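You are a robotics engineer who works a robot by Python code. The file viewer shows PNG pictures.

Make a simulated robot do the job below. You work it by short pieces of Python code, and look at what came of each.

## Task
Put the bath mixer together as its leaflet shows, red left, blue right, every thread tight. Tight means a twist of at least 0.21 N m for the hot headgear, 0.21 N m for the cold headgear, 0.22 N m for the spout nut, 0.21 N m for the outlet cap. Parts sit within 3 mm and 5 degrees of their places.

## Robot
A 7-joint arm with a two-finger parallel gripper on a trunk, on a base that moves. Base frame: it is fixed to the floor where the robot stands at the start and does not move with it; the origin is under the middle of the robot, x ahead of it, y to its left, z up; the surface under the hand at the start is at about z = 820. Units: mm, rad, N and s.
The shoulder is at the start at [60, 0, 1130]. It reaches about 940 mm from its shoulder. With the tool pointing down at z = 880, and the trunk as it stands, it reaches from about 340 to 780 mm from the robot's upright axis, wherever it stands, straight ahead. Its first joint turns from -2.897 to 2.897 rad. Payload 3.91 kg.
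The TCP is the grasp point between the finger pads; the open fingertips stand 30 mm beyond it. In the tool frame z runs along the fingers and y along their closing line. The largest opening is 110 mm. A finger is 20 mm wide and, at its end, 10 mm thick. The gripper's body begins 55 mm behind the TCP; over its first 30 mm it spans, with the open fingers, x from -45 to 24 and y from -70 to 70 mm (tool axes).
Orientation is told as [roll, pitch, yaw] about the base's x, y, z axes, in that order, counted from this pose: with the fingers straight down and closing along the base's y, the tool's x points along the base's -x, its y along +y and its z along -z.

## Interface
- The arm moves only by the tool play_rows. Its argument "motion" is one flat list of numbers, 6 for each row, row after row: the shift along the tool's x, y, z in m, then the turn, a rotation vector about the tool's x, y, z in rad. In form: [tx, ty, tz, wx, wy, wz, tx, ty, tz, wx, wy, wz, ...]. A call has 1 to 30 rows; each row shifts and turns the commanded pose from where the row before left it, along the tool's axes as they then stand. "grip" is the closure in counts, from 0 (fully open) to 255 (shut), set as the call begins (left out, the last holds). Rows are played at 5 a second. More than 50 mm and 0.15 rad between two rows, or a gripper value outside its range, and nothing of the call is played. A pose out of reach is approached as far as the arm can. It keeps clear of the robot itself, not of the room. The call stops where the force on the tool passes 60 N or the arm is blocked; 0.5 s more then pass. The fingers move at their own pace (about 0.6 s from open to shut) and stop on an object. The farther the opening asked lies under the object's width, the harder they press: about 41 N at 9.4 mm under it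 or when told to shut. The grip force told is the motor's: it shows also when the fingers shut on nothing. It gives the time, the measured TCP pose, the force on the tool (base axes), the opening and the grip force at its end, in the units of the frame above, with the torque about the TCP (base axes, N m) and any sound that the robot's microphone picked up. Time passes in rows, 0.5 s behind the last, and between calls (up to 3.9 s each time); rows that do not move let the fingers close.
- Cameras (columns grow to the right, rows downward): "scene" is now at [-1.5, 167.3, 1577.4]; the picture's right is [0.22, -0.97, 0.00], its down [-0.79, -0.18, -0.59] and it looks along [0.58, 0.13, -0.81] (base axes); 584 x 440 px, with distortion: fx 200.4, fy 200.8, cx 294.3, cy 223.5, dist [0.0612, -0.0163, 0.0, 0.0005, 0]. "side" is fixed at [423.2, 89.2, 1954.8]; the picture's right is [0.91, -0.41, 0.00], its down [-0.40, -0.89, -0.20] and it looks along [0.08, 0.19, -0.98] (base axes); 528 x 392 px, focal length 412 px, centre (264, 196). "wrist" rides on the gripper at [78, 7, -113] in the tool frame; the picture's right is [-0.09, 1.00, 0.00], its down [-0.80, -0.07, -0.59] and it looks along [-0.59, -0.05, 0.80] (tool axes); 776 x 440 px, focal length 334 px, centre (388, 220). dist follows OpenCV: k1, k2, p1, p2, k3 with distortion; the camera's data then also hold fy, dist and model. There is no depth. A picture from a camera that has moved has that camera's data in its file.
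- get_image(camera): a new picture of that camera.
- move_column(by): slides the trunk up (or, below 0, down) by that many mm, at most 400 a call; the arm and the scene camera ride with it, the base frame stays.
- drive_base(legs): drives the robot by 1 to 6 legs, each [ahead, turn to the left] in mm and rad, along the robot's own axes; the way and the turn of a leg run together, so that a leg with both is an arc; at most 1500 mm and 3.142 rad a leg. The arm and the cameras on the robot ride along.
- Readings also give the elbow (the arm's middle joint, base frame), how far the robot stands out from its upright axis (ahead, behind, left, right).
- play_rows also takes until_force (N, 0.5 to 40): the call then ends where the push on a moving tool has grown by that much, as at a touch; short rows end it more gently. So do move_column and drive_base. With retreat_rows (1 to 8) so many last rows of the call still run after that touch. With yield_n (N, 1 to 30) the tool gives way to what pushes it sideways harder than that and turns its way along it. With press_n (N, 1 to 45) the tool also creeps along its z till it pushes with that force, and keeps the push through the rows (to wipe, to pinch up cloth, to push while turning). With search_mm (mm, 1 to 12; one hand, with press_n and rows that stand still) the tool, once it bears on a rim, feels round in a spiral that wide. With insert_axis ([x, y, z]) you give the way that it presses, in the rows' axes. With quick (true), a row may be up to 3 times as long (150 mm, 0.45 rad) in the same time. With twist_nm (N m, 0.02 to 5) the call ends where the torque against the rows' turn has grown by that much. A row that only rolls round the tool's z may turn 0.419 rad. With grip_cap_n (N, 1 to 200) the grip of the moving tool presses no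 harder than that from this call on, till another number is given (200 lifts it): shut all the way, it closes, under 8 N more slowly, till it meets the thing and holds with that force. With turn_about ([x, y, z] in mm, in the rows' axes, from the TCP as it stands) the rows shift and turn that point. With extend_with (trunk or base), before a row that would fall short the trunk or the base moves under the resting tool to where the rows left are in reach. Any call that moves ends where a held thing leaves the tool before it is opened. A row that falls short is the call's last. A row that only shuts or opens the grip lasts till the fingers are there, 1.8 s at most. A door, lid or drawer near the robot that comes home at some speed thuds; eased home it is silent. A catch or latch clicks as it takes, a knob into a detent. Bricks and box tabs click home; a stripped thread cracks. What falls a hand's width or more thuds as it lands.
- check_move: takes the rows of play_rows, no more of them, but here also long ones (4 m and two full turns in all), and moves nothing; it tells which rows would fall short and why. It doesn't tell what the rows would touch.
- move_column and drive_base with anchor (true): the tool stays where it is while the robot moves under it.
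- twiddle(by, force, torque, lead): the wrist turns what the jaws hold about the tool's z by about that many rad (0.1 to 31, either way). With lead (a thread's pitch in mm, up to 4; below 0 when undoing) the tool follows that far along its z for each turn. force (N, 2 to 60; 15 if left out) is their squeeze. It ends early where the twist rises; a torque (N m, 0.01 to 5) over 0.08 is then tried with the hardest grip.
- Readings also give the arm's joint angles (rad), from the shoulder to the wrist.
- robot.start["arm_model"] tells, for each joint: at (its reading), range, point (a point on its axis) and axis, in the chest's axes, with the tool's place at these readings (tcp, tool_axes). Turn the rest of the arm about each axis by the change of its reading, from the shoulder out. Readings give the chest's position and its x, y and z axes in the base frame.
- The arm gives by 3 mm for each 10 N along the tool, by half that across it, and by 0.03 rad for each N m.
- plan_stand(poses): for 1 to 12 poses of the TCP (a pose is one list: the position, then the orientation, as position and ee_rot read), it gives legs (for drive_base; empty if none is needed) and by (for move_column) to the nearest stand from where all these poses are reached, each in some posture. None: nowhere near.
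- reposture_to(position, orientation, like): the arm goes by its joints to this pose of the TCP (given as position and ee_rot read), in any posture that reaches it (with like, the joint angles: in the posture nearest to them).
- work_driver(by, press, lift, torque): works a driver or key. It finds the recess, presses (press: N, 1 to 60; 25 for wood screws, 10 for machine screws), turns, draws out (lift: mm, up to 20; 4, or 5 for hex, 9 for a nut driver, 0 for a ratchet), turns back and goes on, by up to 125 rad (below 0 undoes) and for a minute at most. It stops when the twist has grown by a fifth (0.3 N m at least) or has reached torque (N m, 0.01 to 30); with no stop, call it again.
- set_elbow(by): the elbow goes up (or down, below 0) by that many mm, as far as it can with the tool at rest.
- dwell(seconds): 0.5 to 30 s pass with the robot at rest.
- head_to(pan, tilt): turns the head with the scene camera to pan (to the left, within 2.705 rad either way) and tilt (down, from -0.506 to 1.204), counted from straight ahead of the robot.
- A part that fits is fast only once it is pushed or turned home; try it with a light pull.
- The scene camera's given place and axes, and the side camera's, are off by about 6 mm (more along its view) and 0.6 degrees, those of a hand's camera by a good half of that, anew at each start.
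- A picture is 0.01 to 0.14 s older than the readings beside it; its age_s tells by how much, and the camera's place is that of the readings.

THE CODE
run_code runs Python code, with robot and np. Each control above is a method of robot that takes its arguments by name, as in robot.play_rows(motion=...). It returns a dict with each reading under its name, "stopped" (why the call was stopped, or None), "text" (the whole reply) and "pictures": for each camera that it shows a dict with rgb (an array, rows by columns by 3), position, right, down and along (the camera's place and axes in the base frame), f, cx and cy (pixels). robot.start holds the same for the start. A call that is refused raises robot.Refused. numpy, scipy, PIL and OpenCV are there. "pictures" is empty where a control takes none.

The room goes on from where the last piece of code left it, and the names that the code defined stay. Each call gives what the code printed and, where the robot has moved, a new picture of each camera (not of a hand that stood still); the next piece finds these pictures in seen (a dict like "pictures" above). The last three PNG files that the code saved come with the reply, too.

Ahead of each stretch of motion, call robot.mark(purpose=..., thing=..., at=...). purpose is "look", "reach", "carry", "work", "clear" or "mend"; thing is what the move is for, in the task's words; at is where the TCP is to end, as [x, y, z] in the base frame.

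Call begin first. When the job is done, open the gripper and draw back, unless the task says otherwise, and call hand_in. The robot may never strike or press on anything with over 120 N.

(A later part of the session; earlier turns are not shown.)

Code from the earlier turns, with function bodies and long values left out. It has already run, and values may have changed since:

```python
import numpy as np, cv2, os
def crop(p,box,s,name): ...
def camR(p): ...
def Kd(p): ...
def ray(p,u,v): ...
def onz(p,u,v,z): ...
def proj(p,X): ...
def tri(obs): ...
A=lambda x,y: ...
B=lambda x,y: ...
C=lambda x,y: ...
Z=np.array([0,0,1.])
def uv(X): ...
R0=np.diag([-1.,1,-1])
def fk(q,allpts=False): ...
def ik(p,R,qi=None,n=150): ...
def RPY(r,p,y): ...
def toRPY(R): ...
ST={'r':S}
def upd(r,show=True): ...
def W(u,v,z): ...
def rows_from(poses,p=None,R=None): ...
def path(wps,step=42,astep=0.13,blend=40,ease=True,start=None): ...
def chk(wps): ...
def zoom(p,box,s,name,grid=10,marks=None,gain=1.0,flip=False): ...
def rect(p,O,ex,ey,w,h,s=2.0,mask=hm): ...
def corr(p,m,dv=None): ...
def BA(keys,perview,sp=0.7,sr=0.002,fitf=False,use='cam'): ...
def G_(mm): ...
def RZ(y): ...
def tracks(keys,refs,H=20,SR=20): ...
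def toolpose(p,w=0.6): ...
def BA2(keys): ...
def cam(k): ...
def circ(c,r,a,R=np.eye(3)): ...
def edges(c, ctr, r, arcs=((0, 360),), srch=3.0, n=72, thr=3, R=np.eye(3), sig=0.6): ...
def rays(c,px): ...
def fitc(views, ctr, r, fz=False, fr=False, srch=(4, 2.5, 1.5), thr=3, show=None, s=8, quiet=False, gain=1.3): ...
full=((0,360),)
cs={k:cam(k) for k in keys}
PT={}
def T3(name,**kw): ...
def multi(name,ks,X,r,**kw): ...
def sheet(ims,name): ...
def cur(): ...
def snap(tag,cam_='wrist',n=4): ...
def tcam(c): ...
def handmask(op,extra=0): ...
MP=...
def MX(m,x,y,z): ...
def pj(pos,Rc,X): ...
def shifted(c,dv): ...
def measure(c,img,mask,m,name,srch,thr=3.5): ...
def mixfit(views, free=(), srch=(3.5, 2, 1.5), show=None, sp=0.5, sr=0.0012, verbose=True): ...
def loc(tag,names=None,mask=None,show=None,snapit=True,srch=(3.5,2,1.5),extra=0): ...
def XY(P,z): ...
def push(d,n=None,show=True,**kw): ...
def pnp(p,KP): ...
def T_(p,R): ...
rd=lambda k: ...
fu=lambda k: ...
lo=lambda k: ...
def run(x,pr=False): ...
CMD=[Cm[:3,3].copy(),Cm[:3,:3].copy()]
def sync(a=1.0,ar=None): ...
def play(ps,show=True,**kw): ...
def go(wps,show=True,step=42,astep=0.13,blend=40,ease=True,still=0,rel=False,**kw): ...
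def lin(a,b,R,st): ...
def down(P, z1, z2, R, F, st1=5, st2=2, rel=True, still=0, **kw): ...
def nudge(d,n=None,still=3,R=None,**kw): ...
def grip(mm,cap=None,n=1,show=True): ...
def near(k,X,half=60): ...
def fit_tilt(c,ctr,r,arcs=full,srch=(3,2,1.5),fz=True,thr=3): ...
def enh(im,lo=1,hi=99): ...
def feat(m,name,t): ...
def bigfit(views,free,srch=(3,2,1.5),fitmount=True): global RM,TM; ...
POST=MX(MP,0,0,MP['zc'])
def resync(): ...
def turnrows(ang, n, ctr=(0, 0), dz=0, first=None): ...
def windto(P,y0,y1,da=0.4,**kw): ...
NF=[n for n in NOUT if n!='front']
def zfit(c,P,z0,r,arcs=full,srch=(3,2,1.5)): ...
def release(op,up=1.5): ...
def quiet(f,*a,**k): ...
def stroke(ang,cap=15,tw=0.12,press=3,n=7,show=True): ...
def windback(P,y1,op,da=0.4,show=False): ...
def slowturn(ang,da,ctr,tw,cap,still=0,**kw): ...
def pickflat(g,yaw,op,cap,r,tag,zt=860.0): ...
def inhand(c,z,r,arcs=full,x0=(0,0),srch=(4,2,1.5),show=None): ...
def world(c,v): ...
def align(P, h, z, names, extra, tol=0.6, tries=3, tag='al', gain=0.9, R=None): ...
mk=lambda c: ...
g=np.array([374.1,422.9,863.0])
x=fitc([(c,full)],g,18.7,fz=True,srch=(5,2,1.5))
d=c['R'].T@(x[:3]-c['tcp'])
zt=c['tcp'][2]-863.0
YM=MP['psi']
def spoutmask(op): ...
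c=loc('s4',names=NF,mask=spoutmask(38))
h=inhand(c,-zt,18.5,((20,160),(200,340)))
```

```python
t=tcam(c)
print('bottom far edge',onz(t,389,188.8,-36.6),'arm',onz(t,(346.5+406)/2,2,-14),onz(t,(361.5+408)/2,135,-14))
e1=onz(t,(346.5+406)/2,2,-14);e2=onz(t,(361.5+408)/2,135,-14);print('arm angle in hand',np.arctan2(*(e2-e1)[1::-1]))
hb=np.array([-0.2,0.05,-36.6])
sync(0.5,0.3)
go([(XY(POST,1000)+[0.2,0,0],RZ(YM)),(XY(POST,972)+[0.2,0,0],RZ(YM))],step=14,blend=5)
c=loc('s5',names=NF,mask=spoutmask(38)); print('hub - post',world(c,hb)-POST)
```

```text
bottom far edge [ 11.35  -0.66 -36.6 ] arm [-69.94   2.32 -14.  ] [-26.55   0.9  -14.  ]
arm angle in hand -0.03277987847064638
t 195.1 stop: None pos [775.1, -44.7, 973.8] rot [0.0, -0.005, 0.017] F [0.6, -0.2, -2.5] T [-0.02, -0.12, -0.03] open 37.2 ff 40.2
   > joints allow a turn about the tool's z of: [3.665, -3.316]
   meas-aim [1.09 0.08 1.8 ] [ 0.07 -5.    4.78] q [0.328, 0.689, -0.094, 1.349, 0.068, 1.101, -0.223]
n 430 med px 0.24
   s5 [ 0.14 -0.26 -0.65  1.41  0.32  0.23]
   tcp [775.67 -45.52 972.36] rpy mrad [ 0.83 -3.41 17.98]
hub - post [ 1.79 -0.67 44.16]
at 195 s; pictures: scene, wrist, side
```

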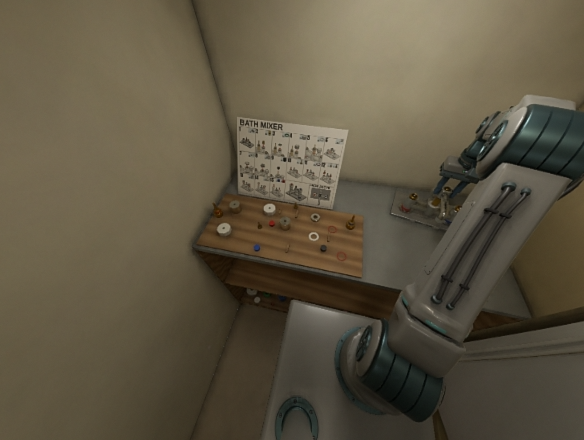

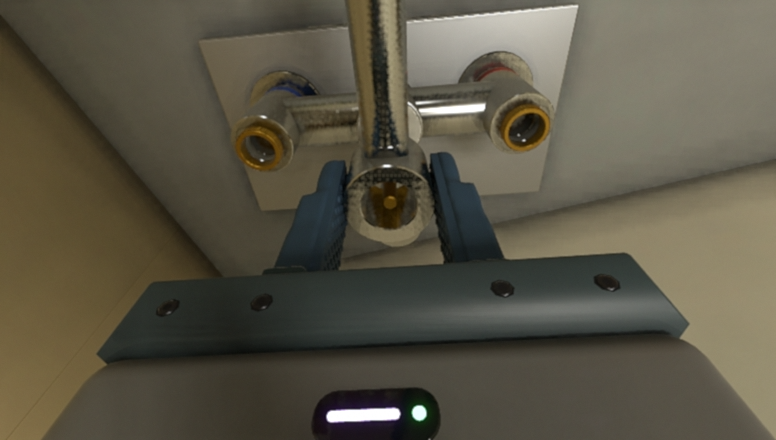

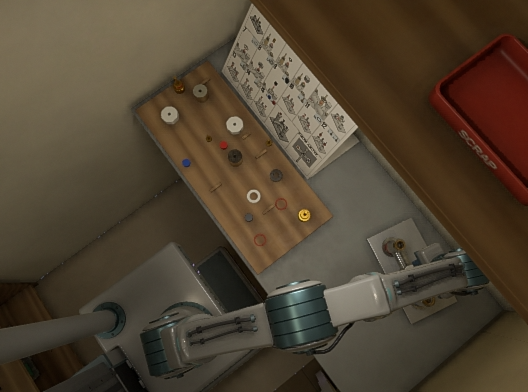

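```python
def trim(P,h,dz,tag,names,mask,gain=0.75,R=None):
    p,Rr=cur(); e=(p+Rr@R0.T@np.array(h)-P)[:2]
    nudge(np.r_[-gain*e,dz],n=max(1,int(abs(dz)/2.5)),still=0,show=False,R=R)
    c=quiet(loc,tag,names=names,mask=mask); e=world(c,h)-P; print('   off',e,'tcp',c['tcp'],'F',ST['r']['ft_force'],'rpy',toRPY(c['R'])*1e3); return c,e
def slide(zs,F,**kw):
    # zs: [(TCP z, step), ...] straight down from here
    z0=cur()[0][2]; a=CMD[0].copy(); ps=[]; b=a
    for z,st in zs:
        n_=a-(z0-z)*Z; ps+=lin(b,n_,CMD[1],st); b=n_
    return play(ps,until_force=F,**kw)
hb=np.array([-0.4,0.05,-36.6])
c,e=trim(POST,hb,-3,'s6',NF,spoutmask(38),R=RZ(YM+0.022))
if np.linalg.norm(e[:2])>0.7: c,e=trim(POST,hb,-1,'s7',NF,spoutmask(38))
slide([(961,2),(934,4.5),(925,1.5)],4)
c=loc('s8',names=NF,mask=spoutmask(38)); print('hub - post',world(c,hb)-POST)
zoom(c,(300,0,480,260),4,'a.png',gain=1.3)
```

```text
off [-0.41 -0.11 41.33] tcp [773.83 -44.8  969.53] F [-0.2, 0.6, -1.5] rpy [-3.22  0.95 35.59]
t 199.7 stop: stopped in row 17: the force on the tool changed by as much as was asked; the commanded pose now lies on the row's line, as far along as the tool got pos [773.9, -43.8, 931.1] rot [-0.005, -0.001, 0.033] F [0.8, 0.6, 1.3] T [0.02, -0.12, 0.0] open 37.2 ff 41.0
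   > joints allow a turn about the tool's z of: [3.84, -3.316]
   > stopped in row 17: the force on the tool changed by as much as was asked; the commanded pose now lies on the row's line, as far along as the tool got
n 384 med px 0.22
   s8 [ 0.27 -0.57 -0.19  1.48  0.98  1.58]
   tcp [773.66 -44.57 929.92] rpy mrad [-2.02  0.48 35.13]
hub - post [-0.57  0.17  1.72]
at 200 s; pictures: scene, wrist, side, a.png
```

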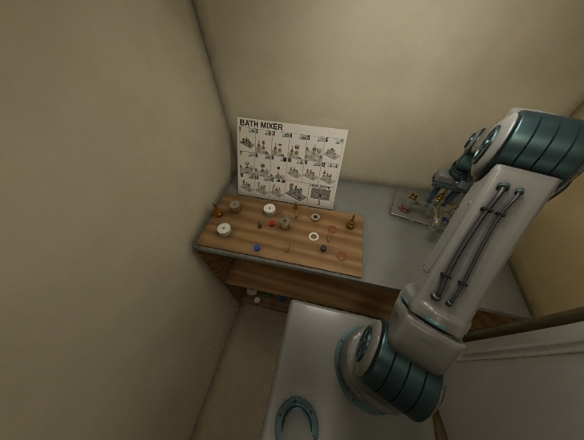

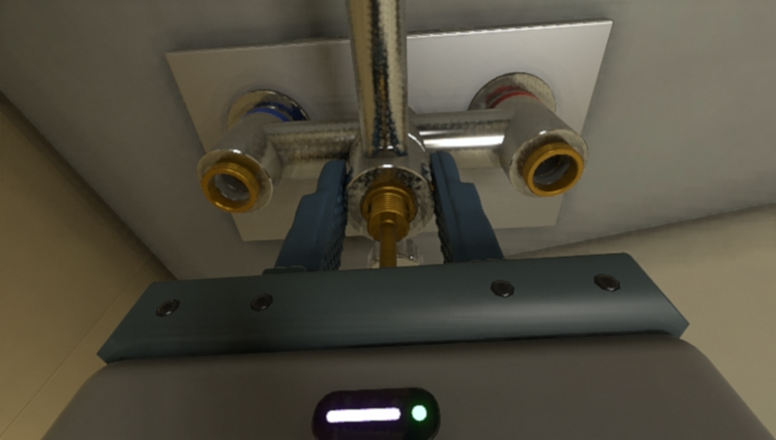

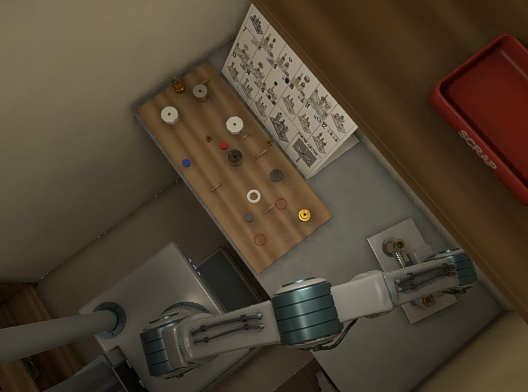

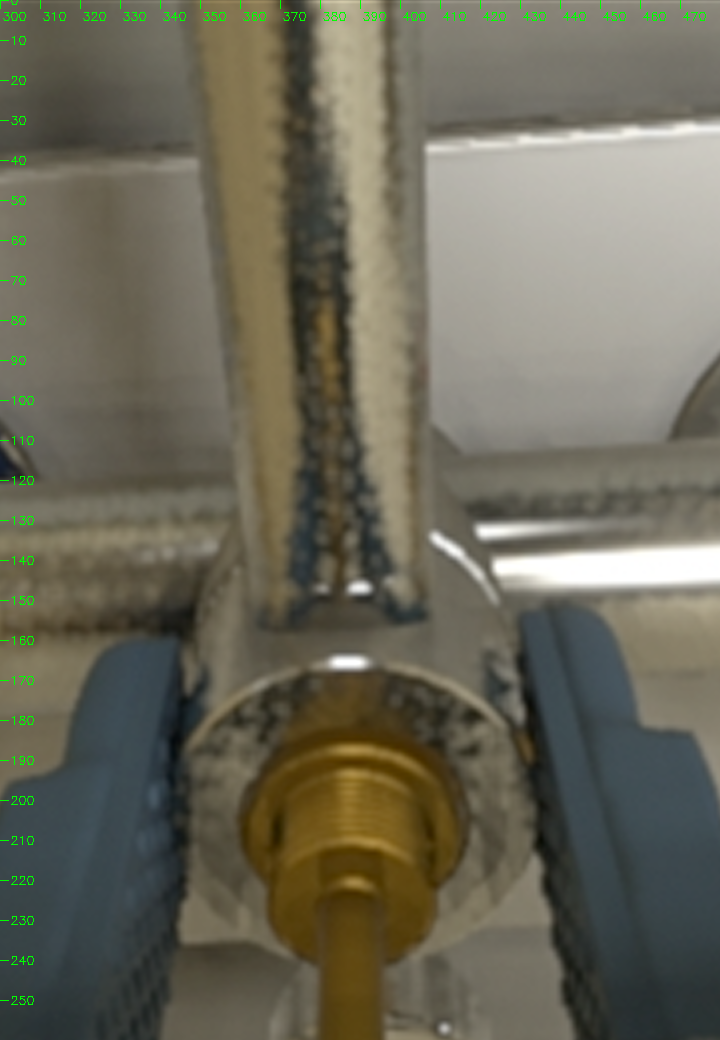

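```python
CMD[0]=cur()[0]; sync(0,0.6)
robot.mark(purpose='clear',thing='spout',at=XY(POST,985).tolist())
grip(50,show=False)
g=XY(PT['white1'],830.3); yaw=0.25
go([(XY(POST,975),RZ(YM+.02)),(XY(POST,1000)+[-55,0,0],RZ(YM+.02))],blend=15,step=30)
c=loc('s9',names=[n for n in NF if n not in('collar',)],mask=spoutmask(50))
zoom(c,(250,0,530,260),4,'a.png',gain=1.3,marks=[proj(c,MX(MP,-np.arange(15,130,5.),0,916))])
robot.mark(purpose='reach',thing='white washer',at=XY(g,860).tolist())
go([(XY(g,945)+[25,-30,0],RZ(yaw)),(XY(g,888),RZ(yaw))],blend=25,grip=G_(48))
c=snap('b1')
x=fitc([(c,full)],g,18.8,fz=True,srch=(5,2,1.5));print('tool',c['tcp'],c['R'].T@(x[:3]-c['tcp']))
xi=fitc([(c,full)],x[:3],11.7,fz=True,srch=(2,1.5,1))
```

```text
t 201.8 stop: None pos [720.3, -43.8, 999.5] rot [-0.005, -0.001, 0.033] F [0.2, -0.4, -0.2] T [0.0, 0.0, 0.02] open 50.4 ff 0.0
   > joints allow a turn about the tool's z of: [4.014, -3.491]
   meas-aim [ 1.49  0.98 -0.5 ] [-4.96 -1.16  0.78] q [0.33, 0.52, -0.098, 1.562, 0.054, 1.058, -0.251]
n 189 med px 0.14
   s9 [-0.25 -0.4  -0.29  0.74  0.34  0.39]
   tcp [719.91 -44.15 998.51] rpy mrad [-3.02 -1.11 34.33]
t 204.8 stop: None pos [491.6, 319.8, 886.8] rot [-0.002, -0.004, 0.249] F [-0.3, -1.0, -0.2] T [-0.02, -0.02, 0.01] open 47.5 ff 0.0
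   > joints allow a turn about the tool's z of: [3.491, -4.538]
   meas-aim [ 1.75  2.24 -1.2 ] [-0.95 -4.37 -1.  ] q [-0.4, 0.41, 0.108, 2.157, -0.087, 0.576, 0.545]
circle [489.24 317.97 830.3 ] dia 37.47 med res px 0.15 [72]
tool [491.66 320.06 886.05] [ 3.03 -1.25 55.75]
circle [489.07 317.94 830.3 ] dia 23.16 med res px 0.23 [72]
at 205 s; pictures: scene, wrist, side, a.png
```

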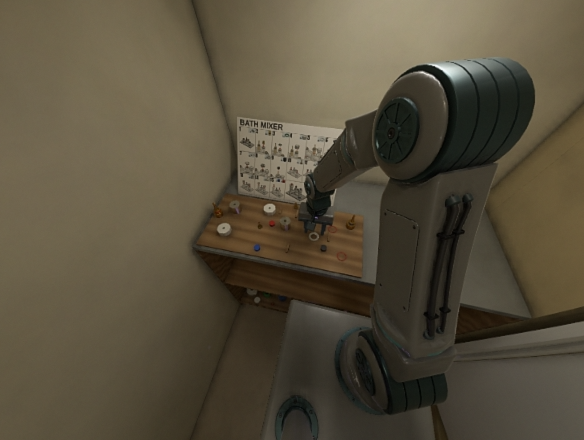

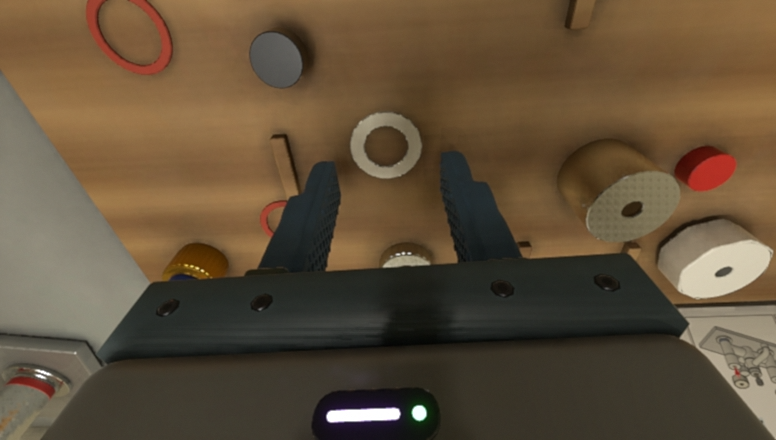

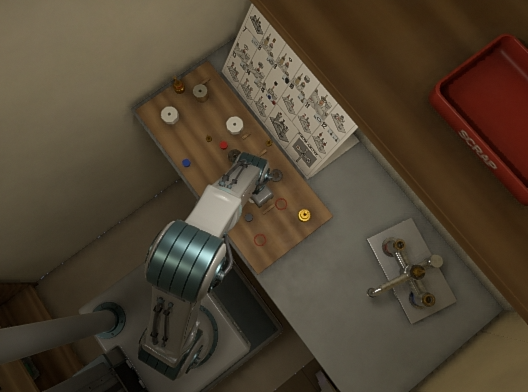

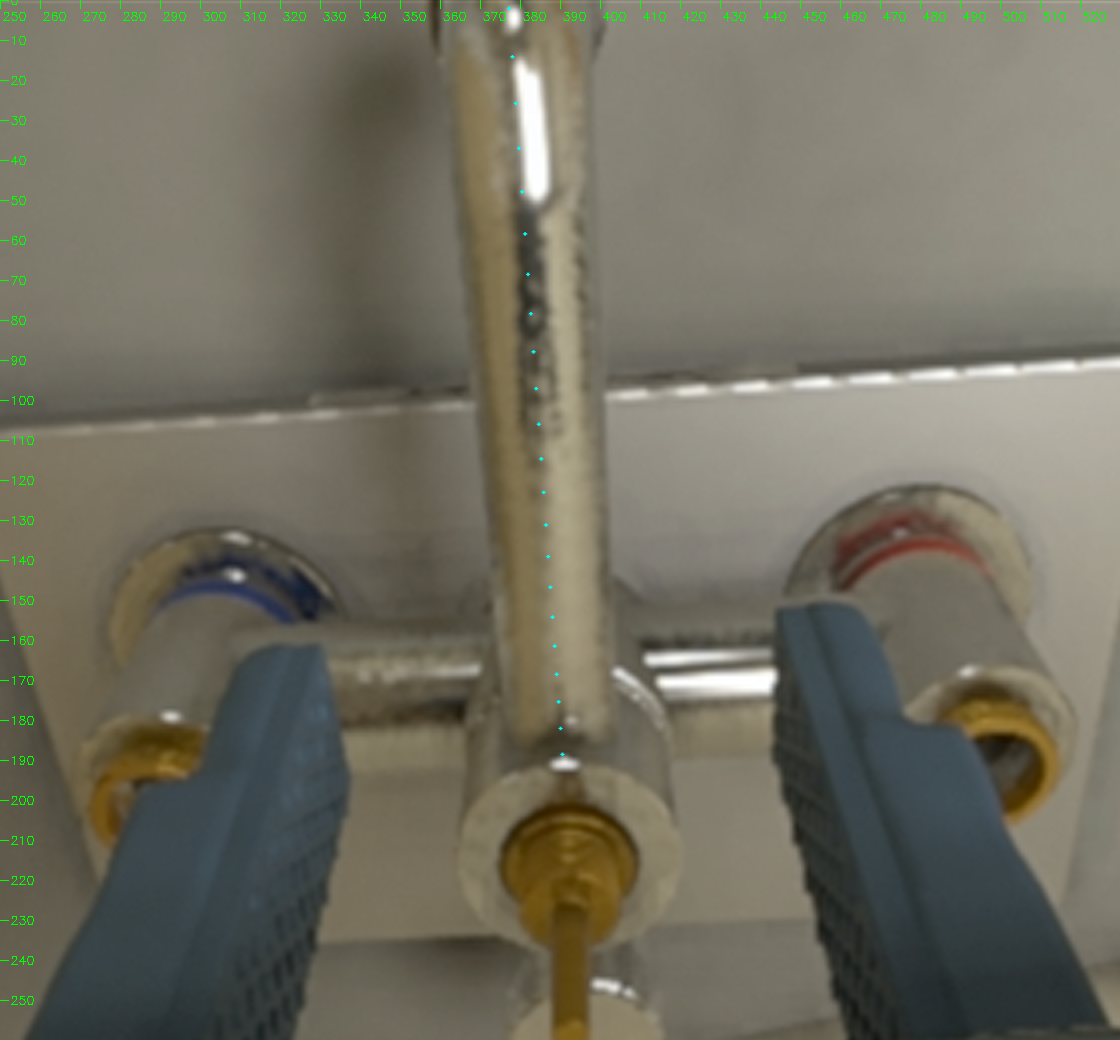

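```python
sync(0.6,0.2)
g=np.array([489.2,318.0,830.3])
def pickflat(g,yaw,op,cap,r,tag,zt=860.2,tol=2.0):
    r_=down(g,zt+4,zt-4,RZ(yaw),2.5,st1=5,st2=1.5,grip=G_(op),rel=False)
    c=snap(tag+'a'); CMD[0]=cur()[0]; sync(0,0.6)
    x=fitc([(c,full)],XY(g,c['tcp'][2]-29.7),r,fz=True,srch=(4,2,1.5)); d=c['R'].T@(x[:3]-c['tcp']); print('in tool',d,c['tcp'])
    if np.linalg.norm(d[:2])<tol and abs(c['tcp'][2]-zt)<1.3:
        nudge([0,0,-0.6],still=2,grip=255,grip_cap_n=cap); c=snap(tag+'b'); return c,True
    return c,False
c,ok=pickflat(g,yaw,46,12,18.8,'b2',tol=2.5)
print(ok); h=inhand(c,-28,18.7,((20,160),(200,340)),srch=(5,2,1.5)); zoom(c,(330,115,450,235),7,'a.png',gain=1.3)
```

```text
t 207.3 stop: stopped in row 10: the force on the tool changed by as much as was asked; the commanded pose now lies on the row's line, as far along as the tool got pos [488.8, 317.6, 859.9] rot [0.0, -0.004, 0.249] F [0.7, -0.5, 0.5] T [0.02, 0.02, 0.0] open 46.6 ff 0.0
   > joints allow a turn about the tool's z of: [3.491, -4.538]
   > stopped in row 10: the force on the tool changed by as much as was asked; the commanded pose now lies on the row's line, as far along as the tool got
   meas-aim [-0.4 -0.4  3.7] cmd [488.8 317.6 859.9]
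circle [488.72 316.34 829.97] dia 37.64 med res px 0.23 [72]
in tool [ 1.1  -1.13 29.7 ] [489.42 317.72 859.67]
t 208.8 stop: None pos [487.9, 318.7, 860.0] rot [0.001, -0.003, 0.249] F [-0.6, 0.5, 0.0] T [0.03, 0.03, 0.02] open 36.2 ff 7.8
   > mean force: [-0.19, 0.02, 0.69]
   > joints allow a turn about the tool's z of: [3.491, -4.538]
True
circle [ -1.13   0.63 -28.  ] dia 39.07 med res px 0.56 [19]
at 209 s; pictures: scene, wrist, side, a.png
```

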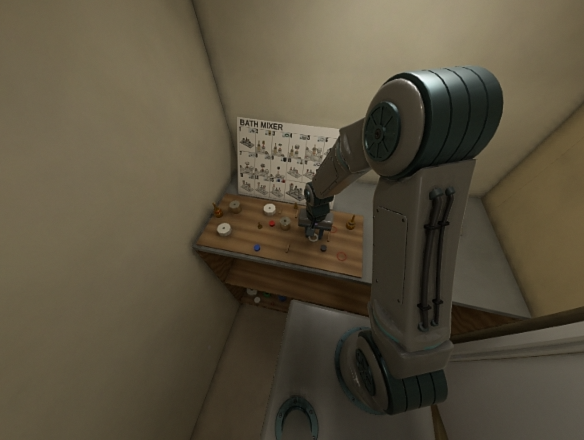

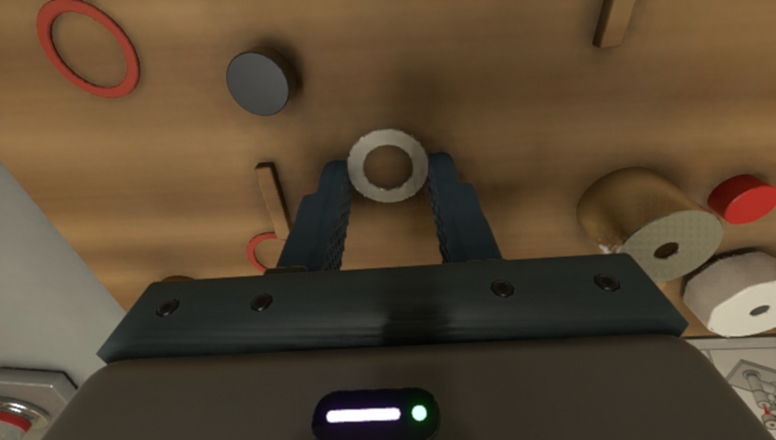

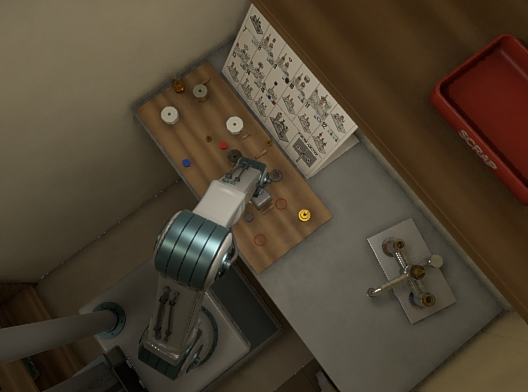

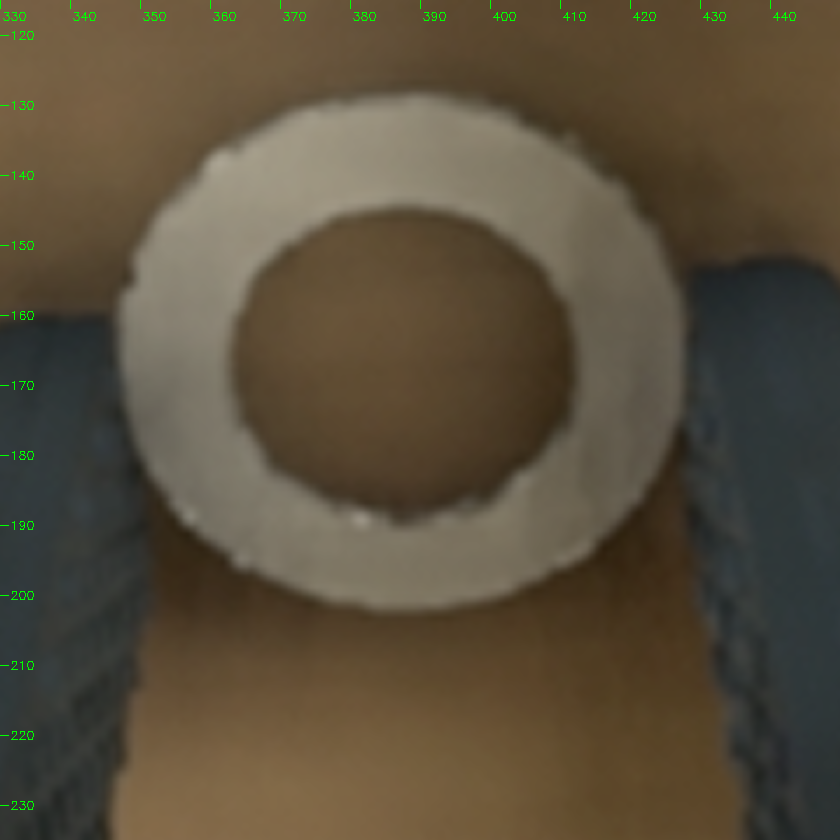

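```python
t=tcam(c); X=onz(t,387.5,166.5,-28); xx=fit_tilt(t,X,18.7,srch=(4,2,1.5)); h=xx[:3].copy()
robot.mark(purpose='carry',thing='white washer',at=XY(POST,958).tolist())
go([(XY(g,950),RZ(yaw)),(XY(POST,1024)+[-25,45,0],RZ(0.03)),(XY(POST,1024)-XY(h,0),RZ(0)),(XY(POST,1010)-XY(h,0),RZ(0))],blend=14)
NS=[n for n in NF if n not in('collar',)]
def smask(op,extra=0):
    m=handmask(op,extra); m[0:170,350:420]=1; return m
c=loc('b3',names=NS,mask=smask(37,(26,-27,-32)))
xx=fit_tilt(tcam(c),h,18.7,srch=(4,2,1.5)); h=xx[:3].copy()
print('washer - post',world(c,h)-POST)
zoom(c,(320,90,460,240),6,'a.png',gain=1.3)
```

```text
tilt fit [ -4.91  -0.07 -28.  ] dia 37.29 deg about x,y [ 1.47 -0.13] res 0.2 72
t 212.1 stop: None pos [776.8, -45.0, 1010.4] rot [-0.001, 0.003, 0.003] F [0.2, 0.1, 0.5] T [0.02, 0.01, 0.03] open 36.2 ff 8.0
   > joints allow a turn about the tool's z of: [3.665, -3.316]
   meas-aim [-1.92 -0.29  0.4 ] [-1.  3.  3.] q [0.321, 0.665, -0.106, 1.281, 0.07, 1.201, -0.209]
n 447 med px 0.24
   b3 [-0.25 -0.29 -0.47  0.59  0.86  0.91]
   tcp [ 777.13  -45.67 1010.14] rpy mrad [0.49 3.86 4.21]
tilt fit [ -5.42   0.15 -28.  ] dia 37.11 deg about x,y [-0.86 -2.52] res 0.16 70
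washer - post [-2.21 -0.75 90.56]
at 212 s; pictures: scene, wrist, side, a.png
```

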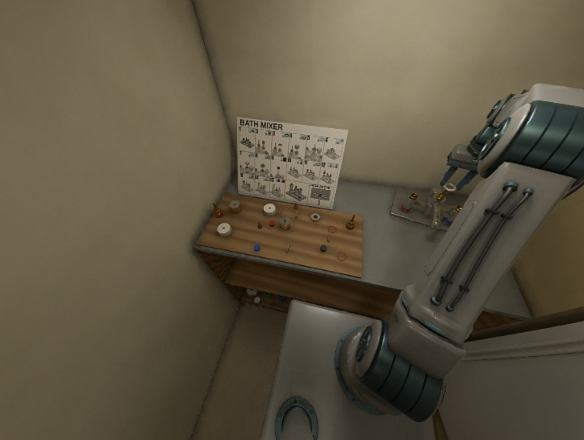

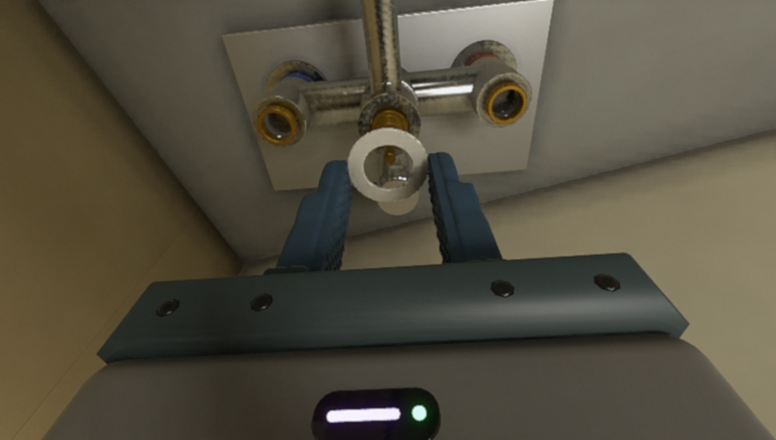

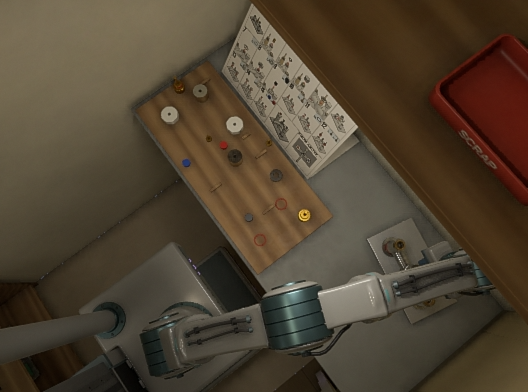

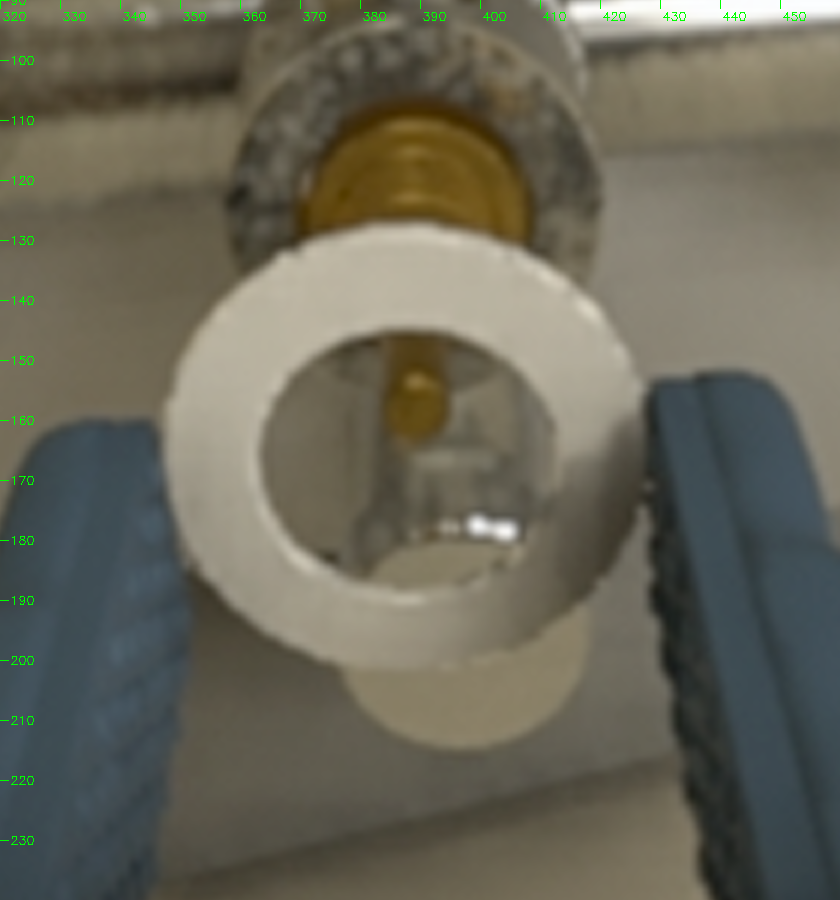

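```python
h=inhand(c,-29.7,18.8,full,(-4.5,0.1)); 
sync(0.5,0.3)
go([(XY(POST,992)-XY(h,0),RZ(0)),(XY(POST,965)-XY(h,0),RZ(0))],step=14,blend=5)
mk=smask(37,(26,-27,-32))
c=loc('b4',names=NS,mask=mk); e=world(c,h)-POST; print(e)
if np.linalg.norm(e[:2])>0.45: c,e=trim(POST,h,-2,'b5',NS,mk)
if np.linalg.norm(e[:2])>0.6: c,e=trim(POST,h,-1,'b6',NS,mk)
slide([(953,1.3)],2.5)
c=loc('b7',names=NS,mask=mk); h=inhand(c,-29.7,18.8,((20,160),(200,340)),h); print('washer - post',world(c,h)-POST)
zoom(c,(335,120,440,225),8,'a.png',gain=1.3)
```

```text
circle [ -4.47   0.08 -29.7 ] dia 38.01 med res px 0.34 [71]
t 213.6 stop: None pos [778.6, -44.2, 964.9] rot [-0.003, 0.003, 0.005] F [-0.4, 0.5, -0.9] T [-0.01, -0.01, -0.01] open 36.2 ff 8.1
   > joints allow a turn about the tool's z of: [3.665, -3.316]
   meas-aim [ 0.32  0.65 -0.1 ] [-3.01  2.99  5.  ] q [0.319, 0.707, -0.103, 1.339, 0.073, 1.1, -0.211]
n 431 med px 0.24
   b4 [-0.25 -0.17  0.28  1.12  0.7   1.17]
   tcp [778.01 -44.66 965.23] rpy mrad [-0.59  2.12  5.01]
[-0.33  0.15 43.95]
t 215.5 stop: stopped in row 7: the force on the tool changed by as much as was asked; the commanded pose now lies on the row's line, as far along as the tool got pos [779.3, -45.0, 959.3] rot [-0.003, 0.003, 0.003] F [-1.3, -0.4, 0.3] T [-0.02, 0.02, -0.01] open 36.2 ff 7.9
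   > joints allow a turn about the tool's z of: [3.665, -3.316]
   > stopped in row 7: the force on the tool changed by as much as was asked; the commanded pose now lies on the row's line, as far along as the tool got
n 421 med px 0.24
   b7 [-0.6  -0.1  -0.11  0.56  0.73  1.63]
   tcp [778.63 -44.86 959.03] rpy mrad [-0.49  2.74  4.29]
circle [ -4.56   0.08 -29.7 ] dia 38.05 med res px 0.17 [49]
washer - post [ 0.18 -0.04 37.75]
at 216 s; pictures: scene, wrist, side, a.png
```

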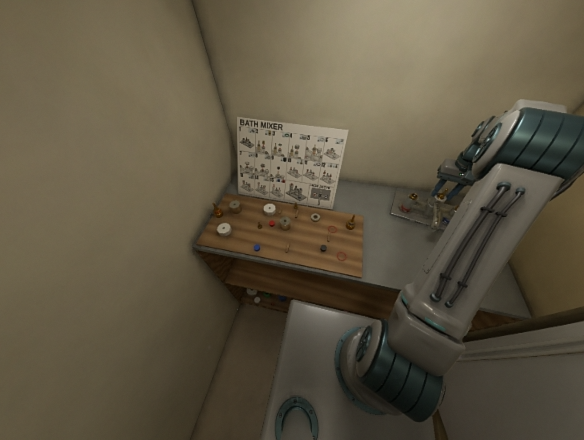

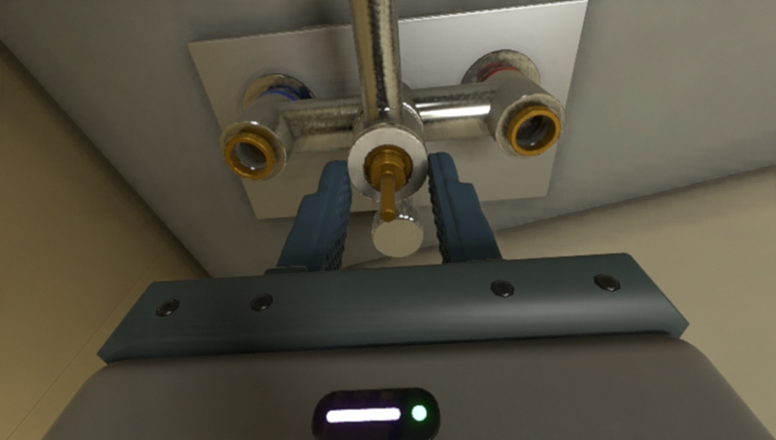

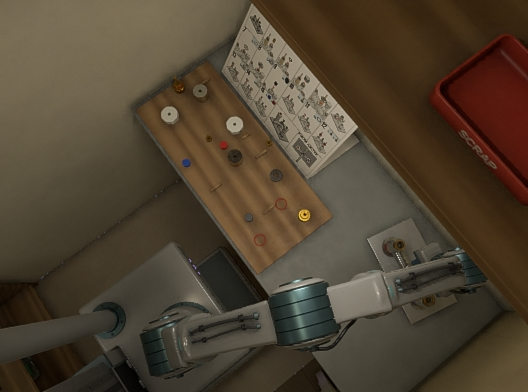

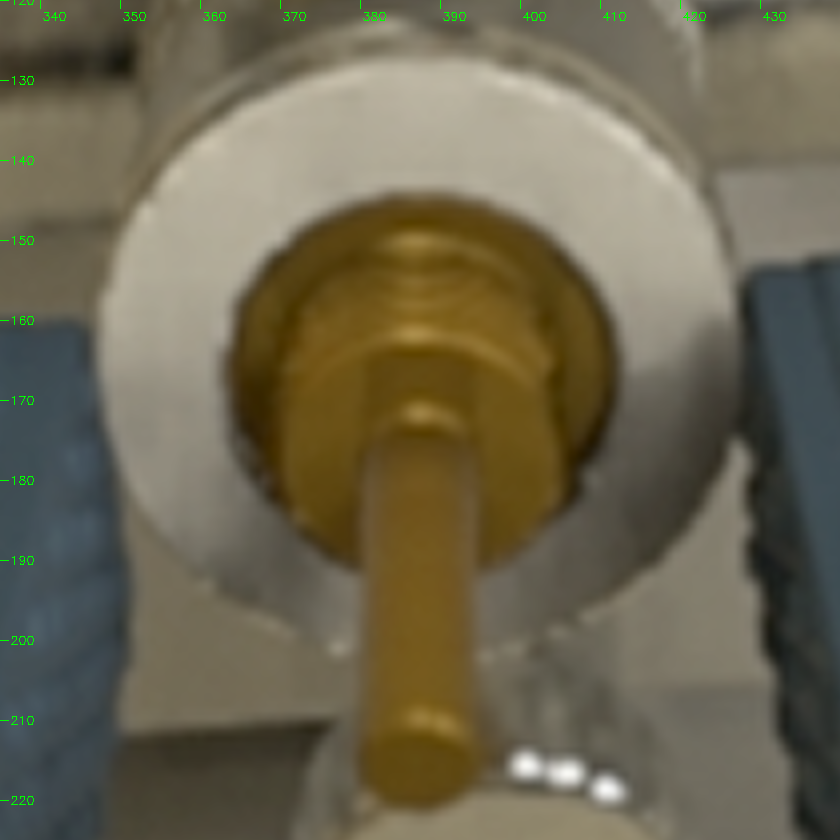

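```python
CMD[0]=cur()[0]; sync(0,0.6)
robot.mark(purpose='clear',thing='white washer',at=XY(POST,1000).tolist())
grip(50,show=False)
g=XY(PT['nut'],841.3); yaw=0.45
robot.mark(purpose='reach',thing='spout nut',at=XY(g,862).tolist())
go([(XY(POST,990)+[4,0,0],RZ(0)),(XY(POST,1000)+[-50,0,0],RZ(0)),(XY(g,945)+[5,-30,0],RZ(yaw)),(XY(g,893),RZ(yaw))],blend=15,grip=G_(48))
c=snap('n1')
x=fitc([(c,full)],g,17.3,fz=True,srch=(6,3,1.5),show='a.png');print('tool',c['tcp'],c['R'].T@(x[:3]-c['tcp']))
xi=fitc([(c,full)],x[:3],7.7,fz=True,srch=(3,1.5,1))
x3=fitc([(c,full),(cs['y1'],full),(cs['y2'],full)],x[:3],17.3,srch=(4,2,1.5))
x4=fitc([(c,full),(cs['y1'],full),(cs['y2'],full)],xi[:3],xi[3],srch=(4,2,1.5))
```

```text
t 219.4 stop: None pos [571.3, 346.0, 896.2] rot [0.001, -0.001, 0.448] F [0.5, -0.7, 0.4] T [0.02, 0.03, -0.02] open 47.6 ff 0.1
   > joints allow a turn about the tool's z of: [3.665, -4.014]
   meas-aim [0.04 2.61 3.2 ] [ 1.33 -0.47 -2.  ] q [-0.342, 0.541, 0.103, 1.878, -0.079, 0.728, 0.265]
circle [569.54 342.52 841.3 ] dia 35.73 med res px 0.28 [71]
tool [571.57 344.88 895.58] [ 2.83 -1.27 54.28]
circle [570.15 342.66 841.3 ] dia 17.05 med res px 0.13 [72]
circle [571.17 342.96 839.75] dia 34.53 med res px 0.35 [61, 69, 69]
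circle [571.01 342.95 839.67] dia 17.42 med res px 0.37 [72, 72, 72]
at 219 s; pictures: scene, wrist, side, a.png
```

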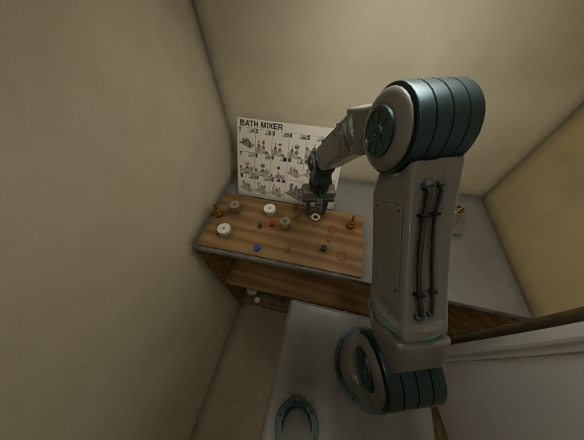

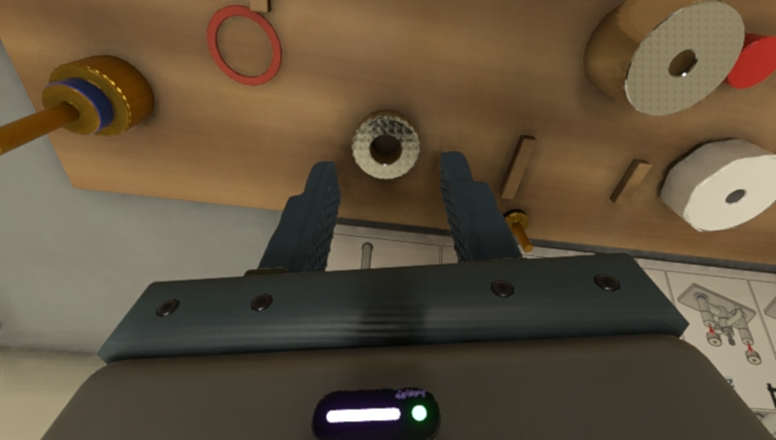

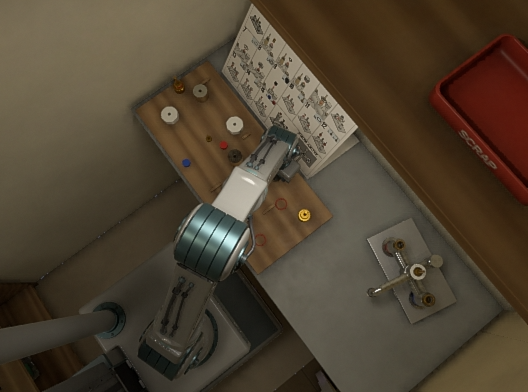

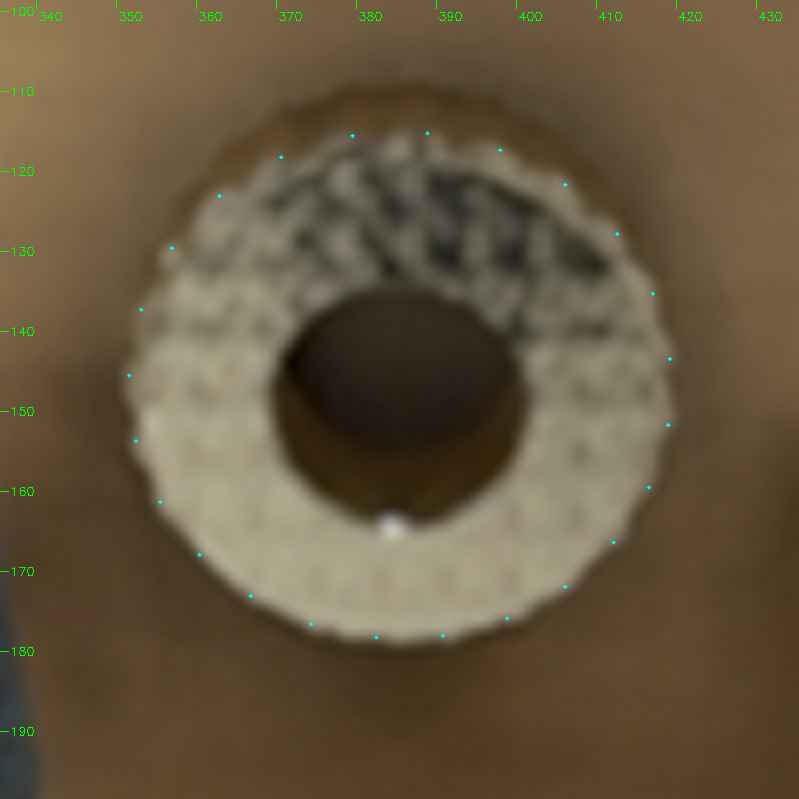

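```python
sync(0.7,0.2)
g=np.array([570.05,342.6,841.5])
go([(XY(g,878),RZ(yaw)),(XY(g,862.8),RZ(yaw))],step=14,blend=5,grip=G_(45))
c=snap('n2')
x=fitc([(c,full)],g,8.5,fz=True,srch=(5,2,1.5));d=c['R'].T@(x[:3]-c['tcp']);print('tool',c['tcp'],d)
if np.linalg.norm(d[:2])>1.2 or abs(d[2]-21.3)>1.3:
    e=x[:3]+21.3*Z-c['tcp']; nudge(0.75*e,still=2,grip=255,grip_cap_n=15) if np.linalg.norm(e)<2.2 else (nudge(0.75*e,still=0),grip(0,cap=15))
else: grip(0,cap=15)
c=snap('n3'); zt=c['tcp'][2]-841.5; h=inhand(c,-zt,8.5,srch=(5,2,1.5),show='a.png'); print(c['tcp'])
```

```text
t 220.4 stop: None pos [571.9, 342.8, 860.6] rot [0.001, 0.001, 0.448] F [0.0, -0.5, 1.0] T [0.0, 0.0, -0.01] open 44.7 ff 0.2
   > joints allow a turn about the tool's z of: [3.665, -4.014]
   meas-aim [ 1.85  0.2  -2.2 ] [ 0.47  1.33 -2.  ] q [-0.344, 0.602, 0.094, 1.897, -0.087, 0.648, 0.269]
circle [570.82 343.57 841.5 ] dia 17.22 med res px 0.21 [69]
tool [571.81 343.13 861.09] [ 0.66  0.81 19.59]
t 221.6 stop: None pos [571.4, 343.4, 862.2] rot [0.001, 0.001, 0.448] F [-1.3, 1.3, 1.3] T [0.01, -0.02, 0.01] open 34.3 ff 12.4
   > mean force: [-0.01, 0.04, 0.28]
   > joints allow a turn about the tool's z of: [3.665, -4.014]
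circle [  0.05   0.04 -20.74] dia 17.23 med res px 0.2 [70]
[571.89 342.9  862.24]
at 222 s; pictures: scene, wrist, side, a.png
```

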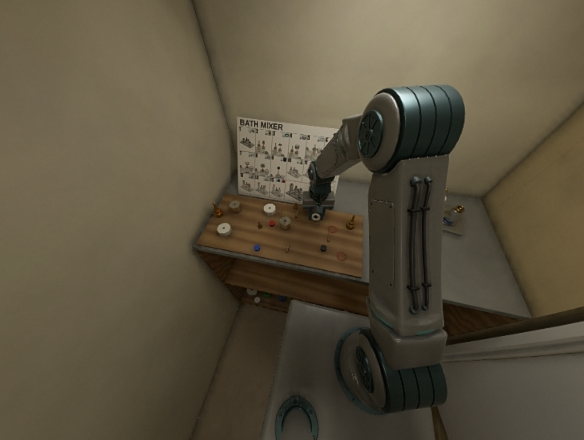

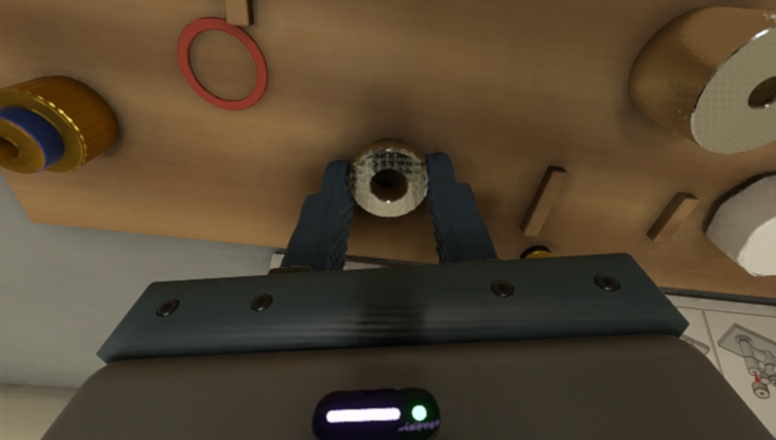

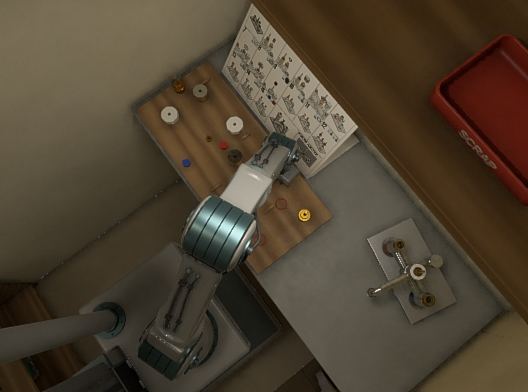

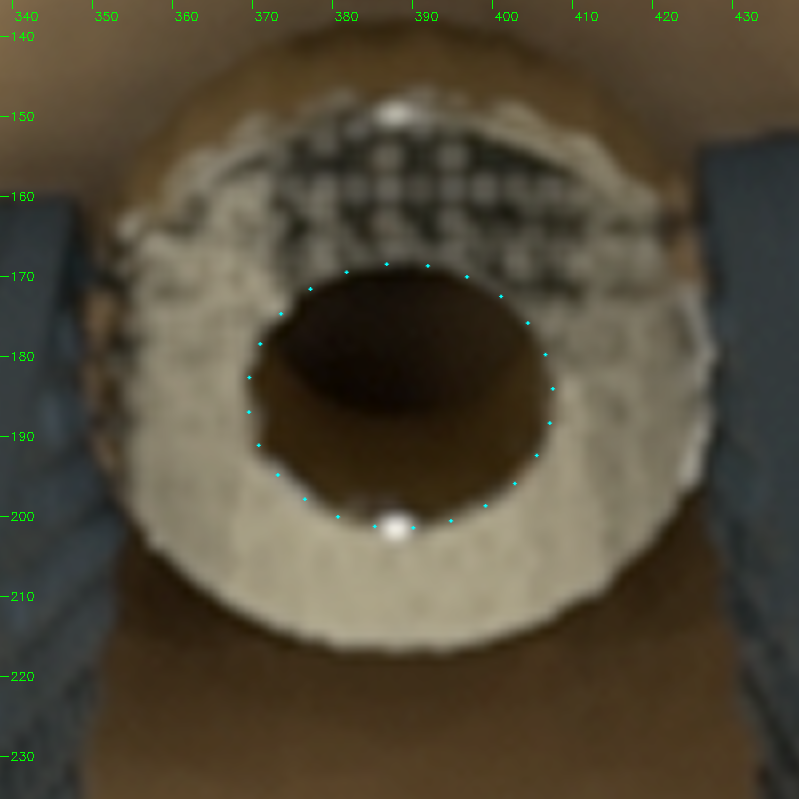

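```python
robot.mark(purpose='carry',thing='spout nut',at=XY(POST,972).tolist())
hb=np.array([h[0],h[1],-32.7])
go([(XY(g,950),RZ(yaw)),(XY(POST,1026)+[-25,45,0],RZ(0.03)),(XY(POST,1026),RZ(0)),(XY(POST,1011),RZ(0))],blend=14)
mk=smask(35,(20,-20,-34))
c=loc('n4',names=NS,mask=mk); h=inhand(c,-zt,8.6,srch=(3,2,1.5)); hb[:2]=h[:2]; e=world(c,hb)-POST; print(e)
sync(0.6,0.3)
go([(XY(POST,1002)-XY(hb,0),RZ(0)),(XY(POST,978)-XY(hb,0),RZ(0))],step=12,blend=4)
c=loc('n5',names=NS,mask=mk); e=world(c,hb)-POST; print(e)
```

```text
t 225.1 stop: None pos [773.1, -47.3, 1008.5] rot [0.001, 0.0, -0.001] F [-0.1, -0.1, -0.6] T [0.0, 0.03, 0.04] open 34.1 ff 12.2
   > joints allow a turn about the tool's z of: [3.665, -3.316]
   meas-aim [-0.71 -2.52 -2.5 ] [ 1. -0. -1.] q [0.326, 0.656, -0.105, 1.304, 0.07, 1.187, -0.211]
n 441 med px 0.26
   n4 [ 0.1  -0.69  0.07  0.48  0.32  0.91]
   tcp [ 773.55  -47.84 1007.7 ] rpy mrad [1.04 1.99 0.67]
circle [  0.07   0.   -20.74] dia 17.95 med res px 0.25 [62]
[-0.25 -3.03 83.4 ]
t 226.1 stop: None pos [772.9, -44.5, 976.4] rot [0.0, 0.0, -0.001] F [0.3, 1.2, -0.1] T [0.0, -0.01, -0.01] open 34.1 ff 11.8
   > joints allow a turn about the tool's z of: [3.665, -3.316]
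   meas-aim [-0.84  0.28 -1.6 ] [ 0.  0. -1.] q [0.323, 0.682, -0.101, 1.346, 0.072, 1.117, -0.209]
n 434 med px 0.24
   n5 [ 0.9  -0.39  0.99  1.05  0.3   1.11]
   tcp [773.5  -45.09 977.53] rpy mrad [1.02 0.97 0.75]
[-0.27 -0.28 53.24]
at 226 s; pictures: scene, wrist, side
```

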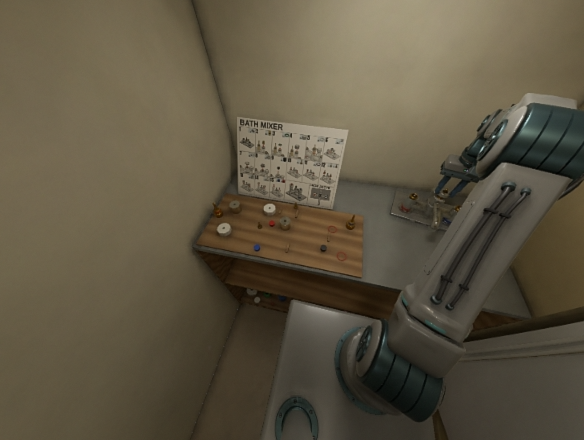

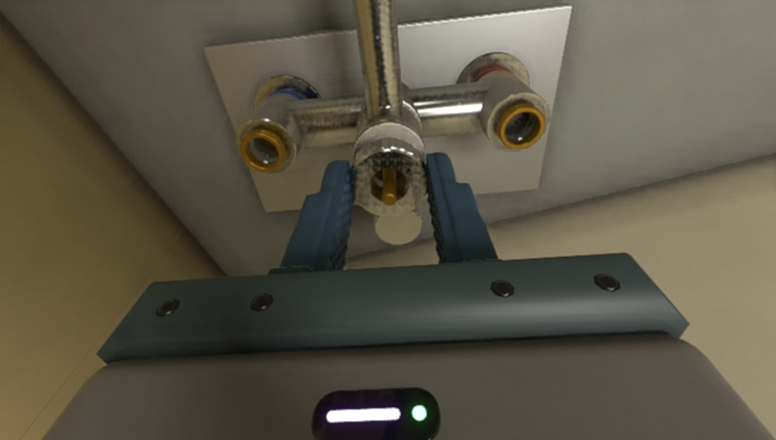

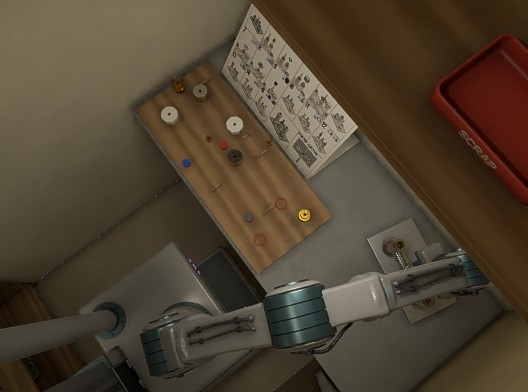

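```python
slide([(965,1.3)],3.5)
c=loc('n6',names=NS,mask=mk); e=world(c,hb)-POST; print(e, 'nut bottom z',world(c,hb)[2])
robot.mark(purpose='work',thing='spout nut',at=XY(POST,964).tolist())
if np.linalg.norm(e[:2])<1.2:
    r=upd(robot.play_rows(motion=turnrows(1.6,7),press_n=4,twist_nm=0.12))
    c=loc('n7',names=[n for n in NS],mask=handmask(35,(20,-20,-34))); e=world(c,hb)-POST; print(e, 'nut bottom z',world(c,hb)[2]); inhand(c,-zt,8.6,srch=(3,2,1.5))
```

```text
t 228.8 stop: stopped in row 10: the force on the tool changed by as much as was asked; the commanded pose now lies on the row's line, as far along as the tool got pos [774.6, -44.3, 967.8] rot [0.0, -0.002, 0.001] F [0.0, -0.7, 0.5] T [-0.05, 0.0, 0.0] open 33.8 ff 12.2
   > joints allow a turn about the tool's z of: [3.665, -3.316]
   > stopped in row 10: the force on the tool changed by as much as was asked; the commanded pose now lies on the row's line, as far along as the tool got
n 434 med px 0.25
   n6 [ 0.05 -0.38  0.12  0.42  1.24  0.17]
   tcp [773.72 -44.94 967.68] rpy mrad [-0.05 -0.06  1.58]
[-0.02 -0.17 43.38] nut bottom z 934.9798025263565
t 230.6 stop: None pos [774.5, -44.3, 967.4] rot [0.004, -0.002, -1.605] F [1.7, -2.8, 2.7] T [-0.05, 0.01, 0.04] open 33.8 ff 12.0
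   > joints allow a turn about the tool's z of: [2.094, -5.061]
n 190 med px 0.22
   n7 [ 0.54  0.49 -0.04  0.05  0.84  0.99]
   tcp [773.36 -44.46 966.86] rpy mrad [    2.62    -2.5  -1603.78]
[-0.37  0.16 42.56] nut bottom z 934.1585390265288
circle [  0.53  -0.03 -20.74] dia 17.56 med res px 0.26 [59]
at 231 s; pictures: scene, wrist, side
```

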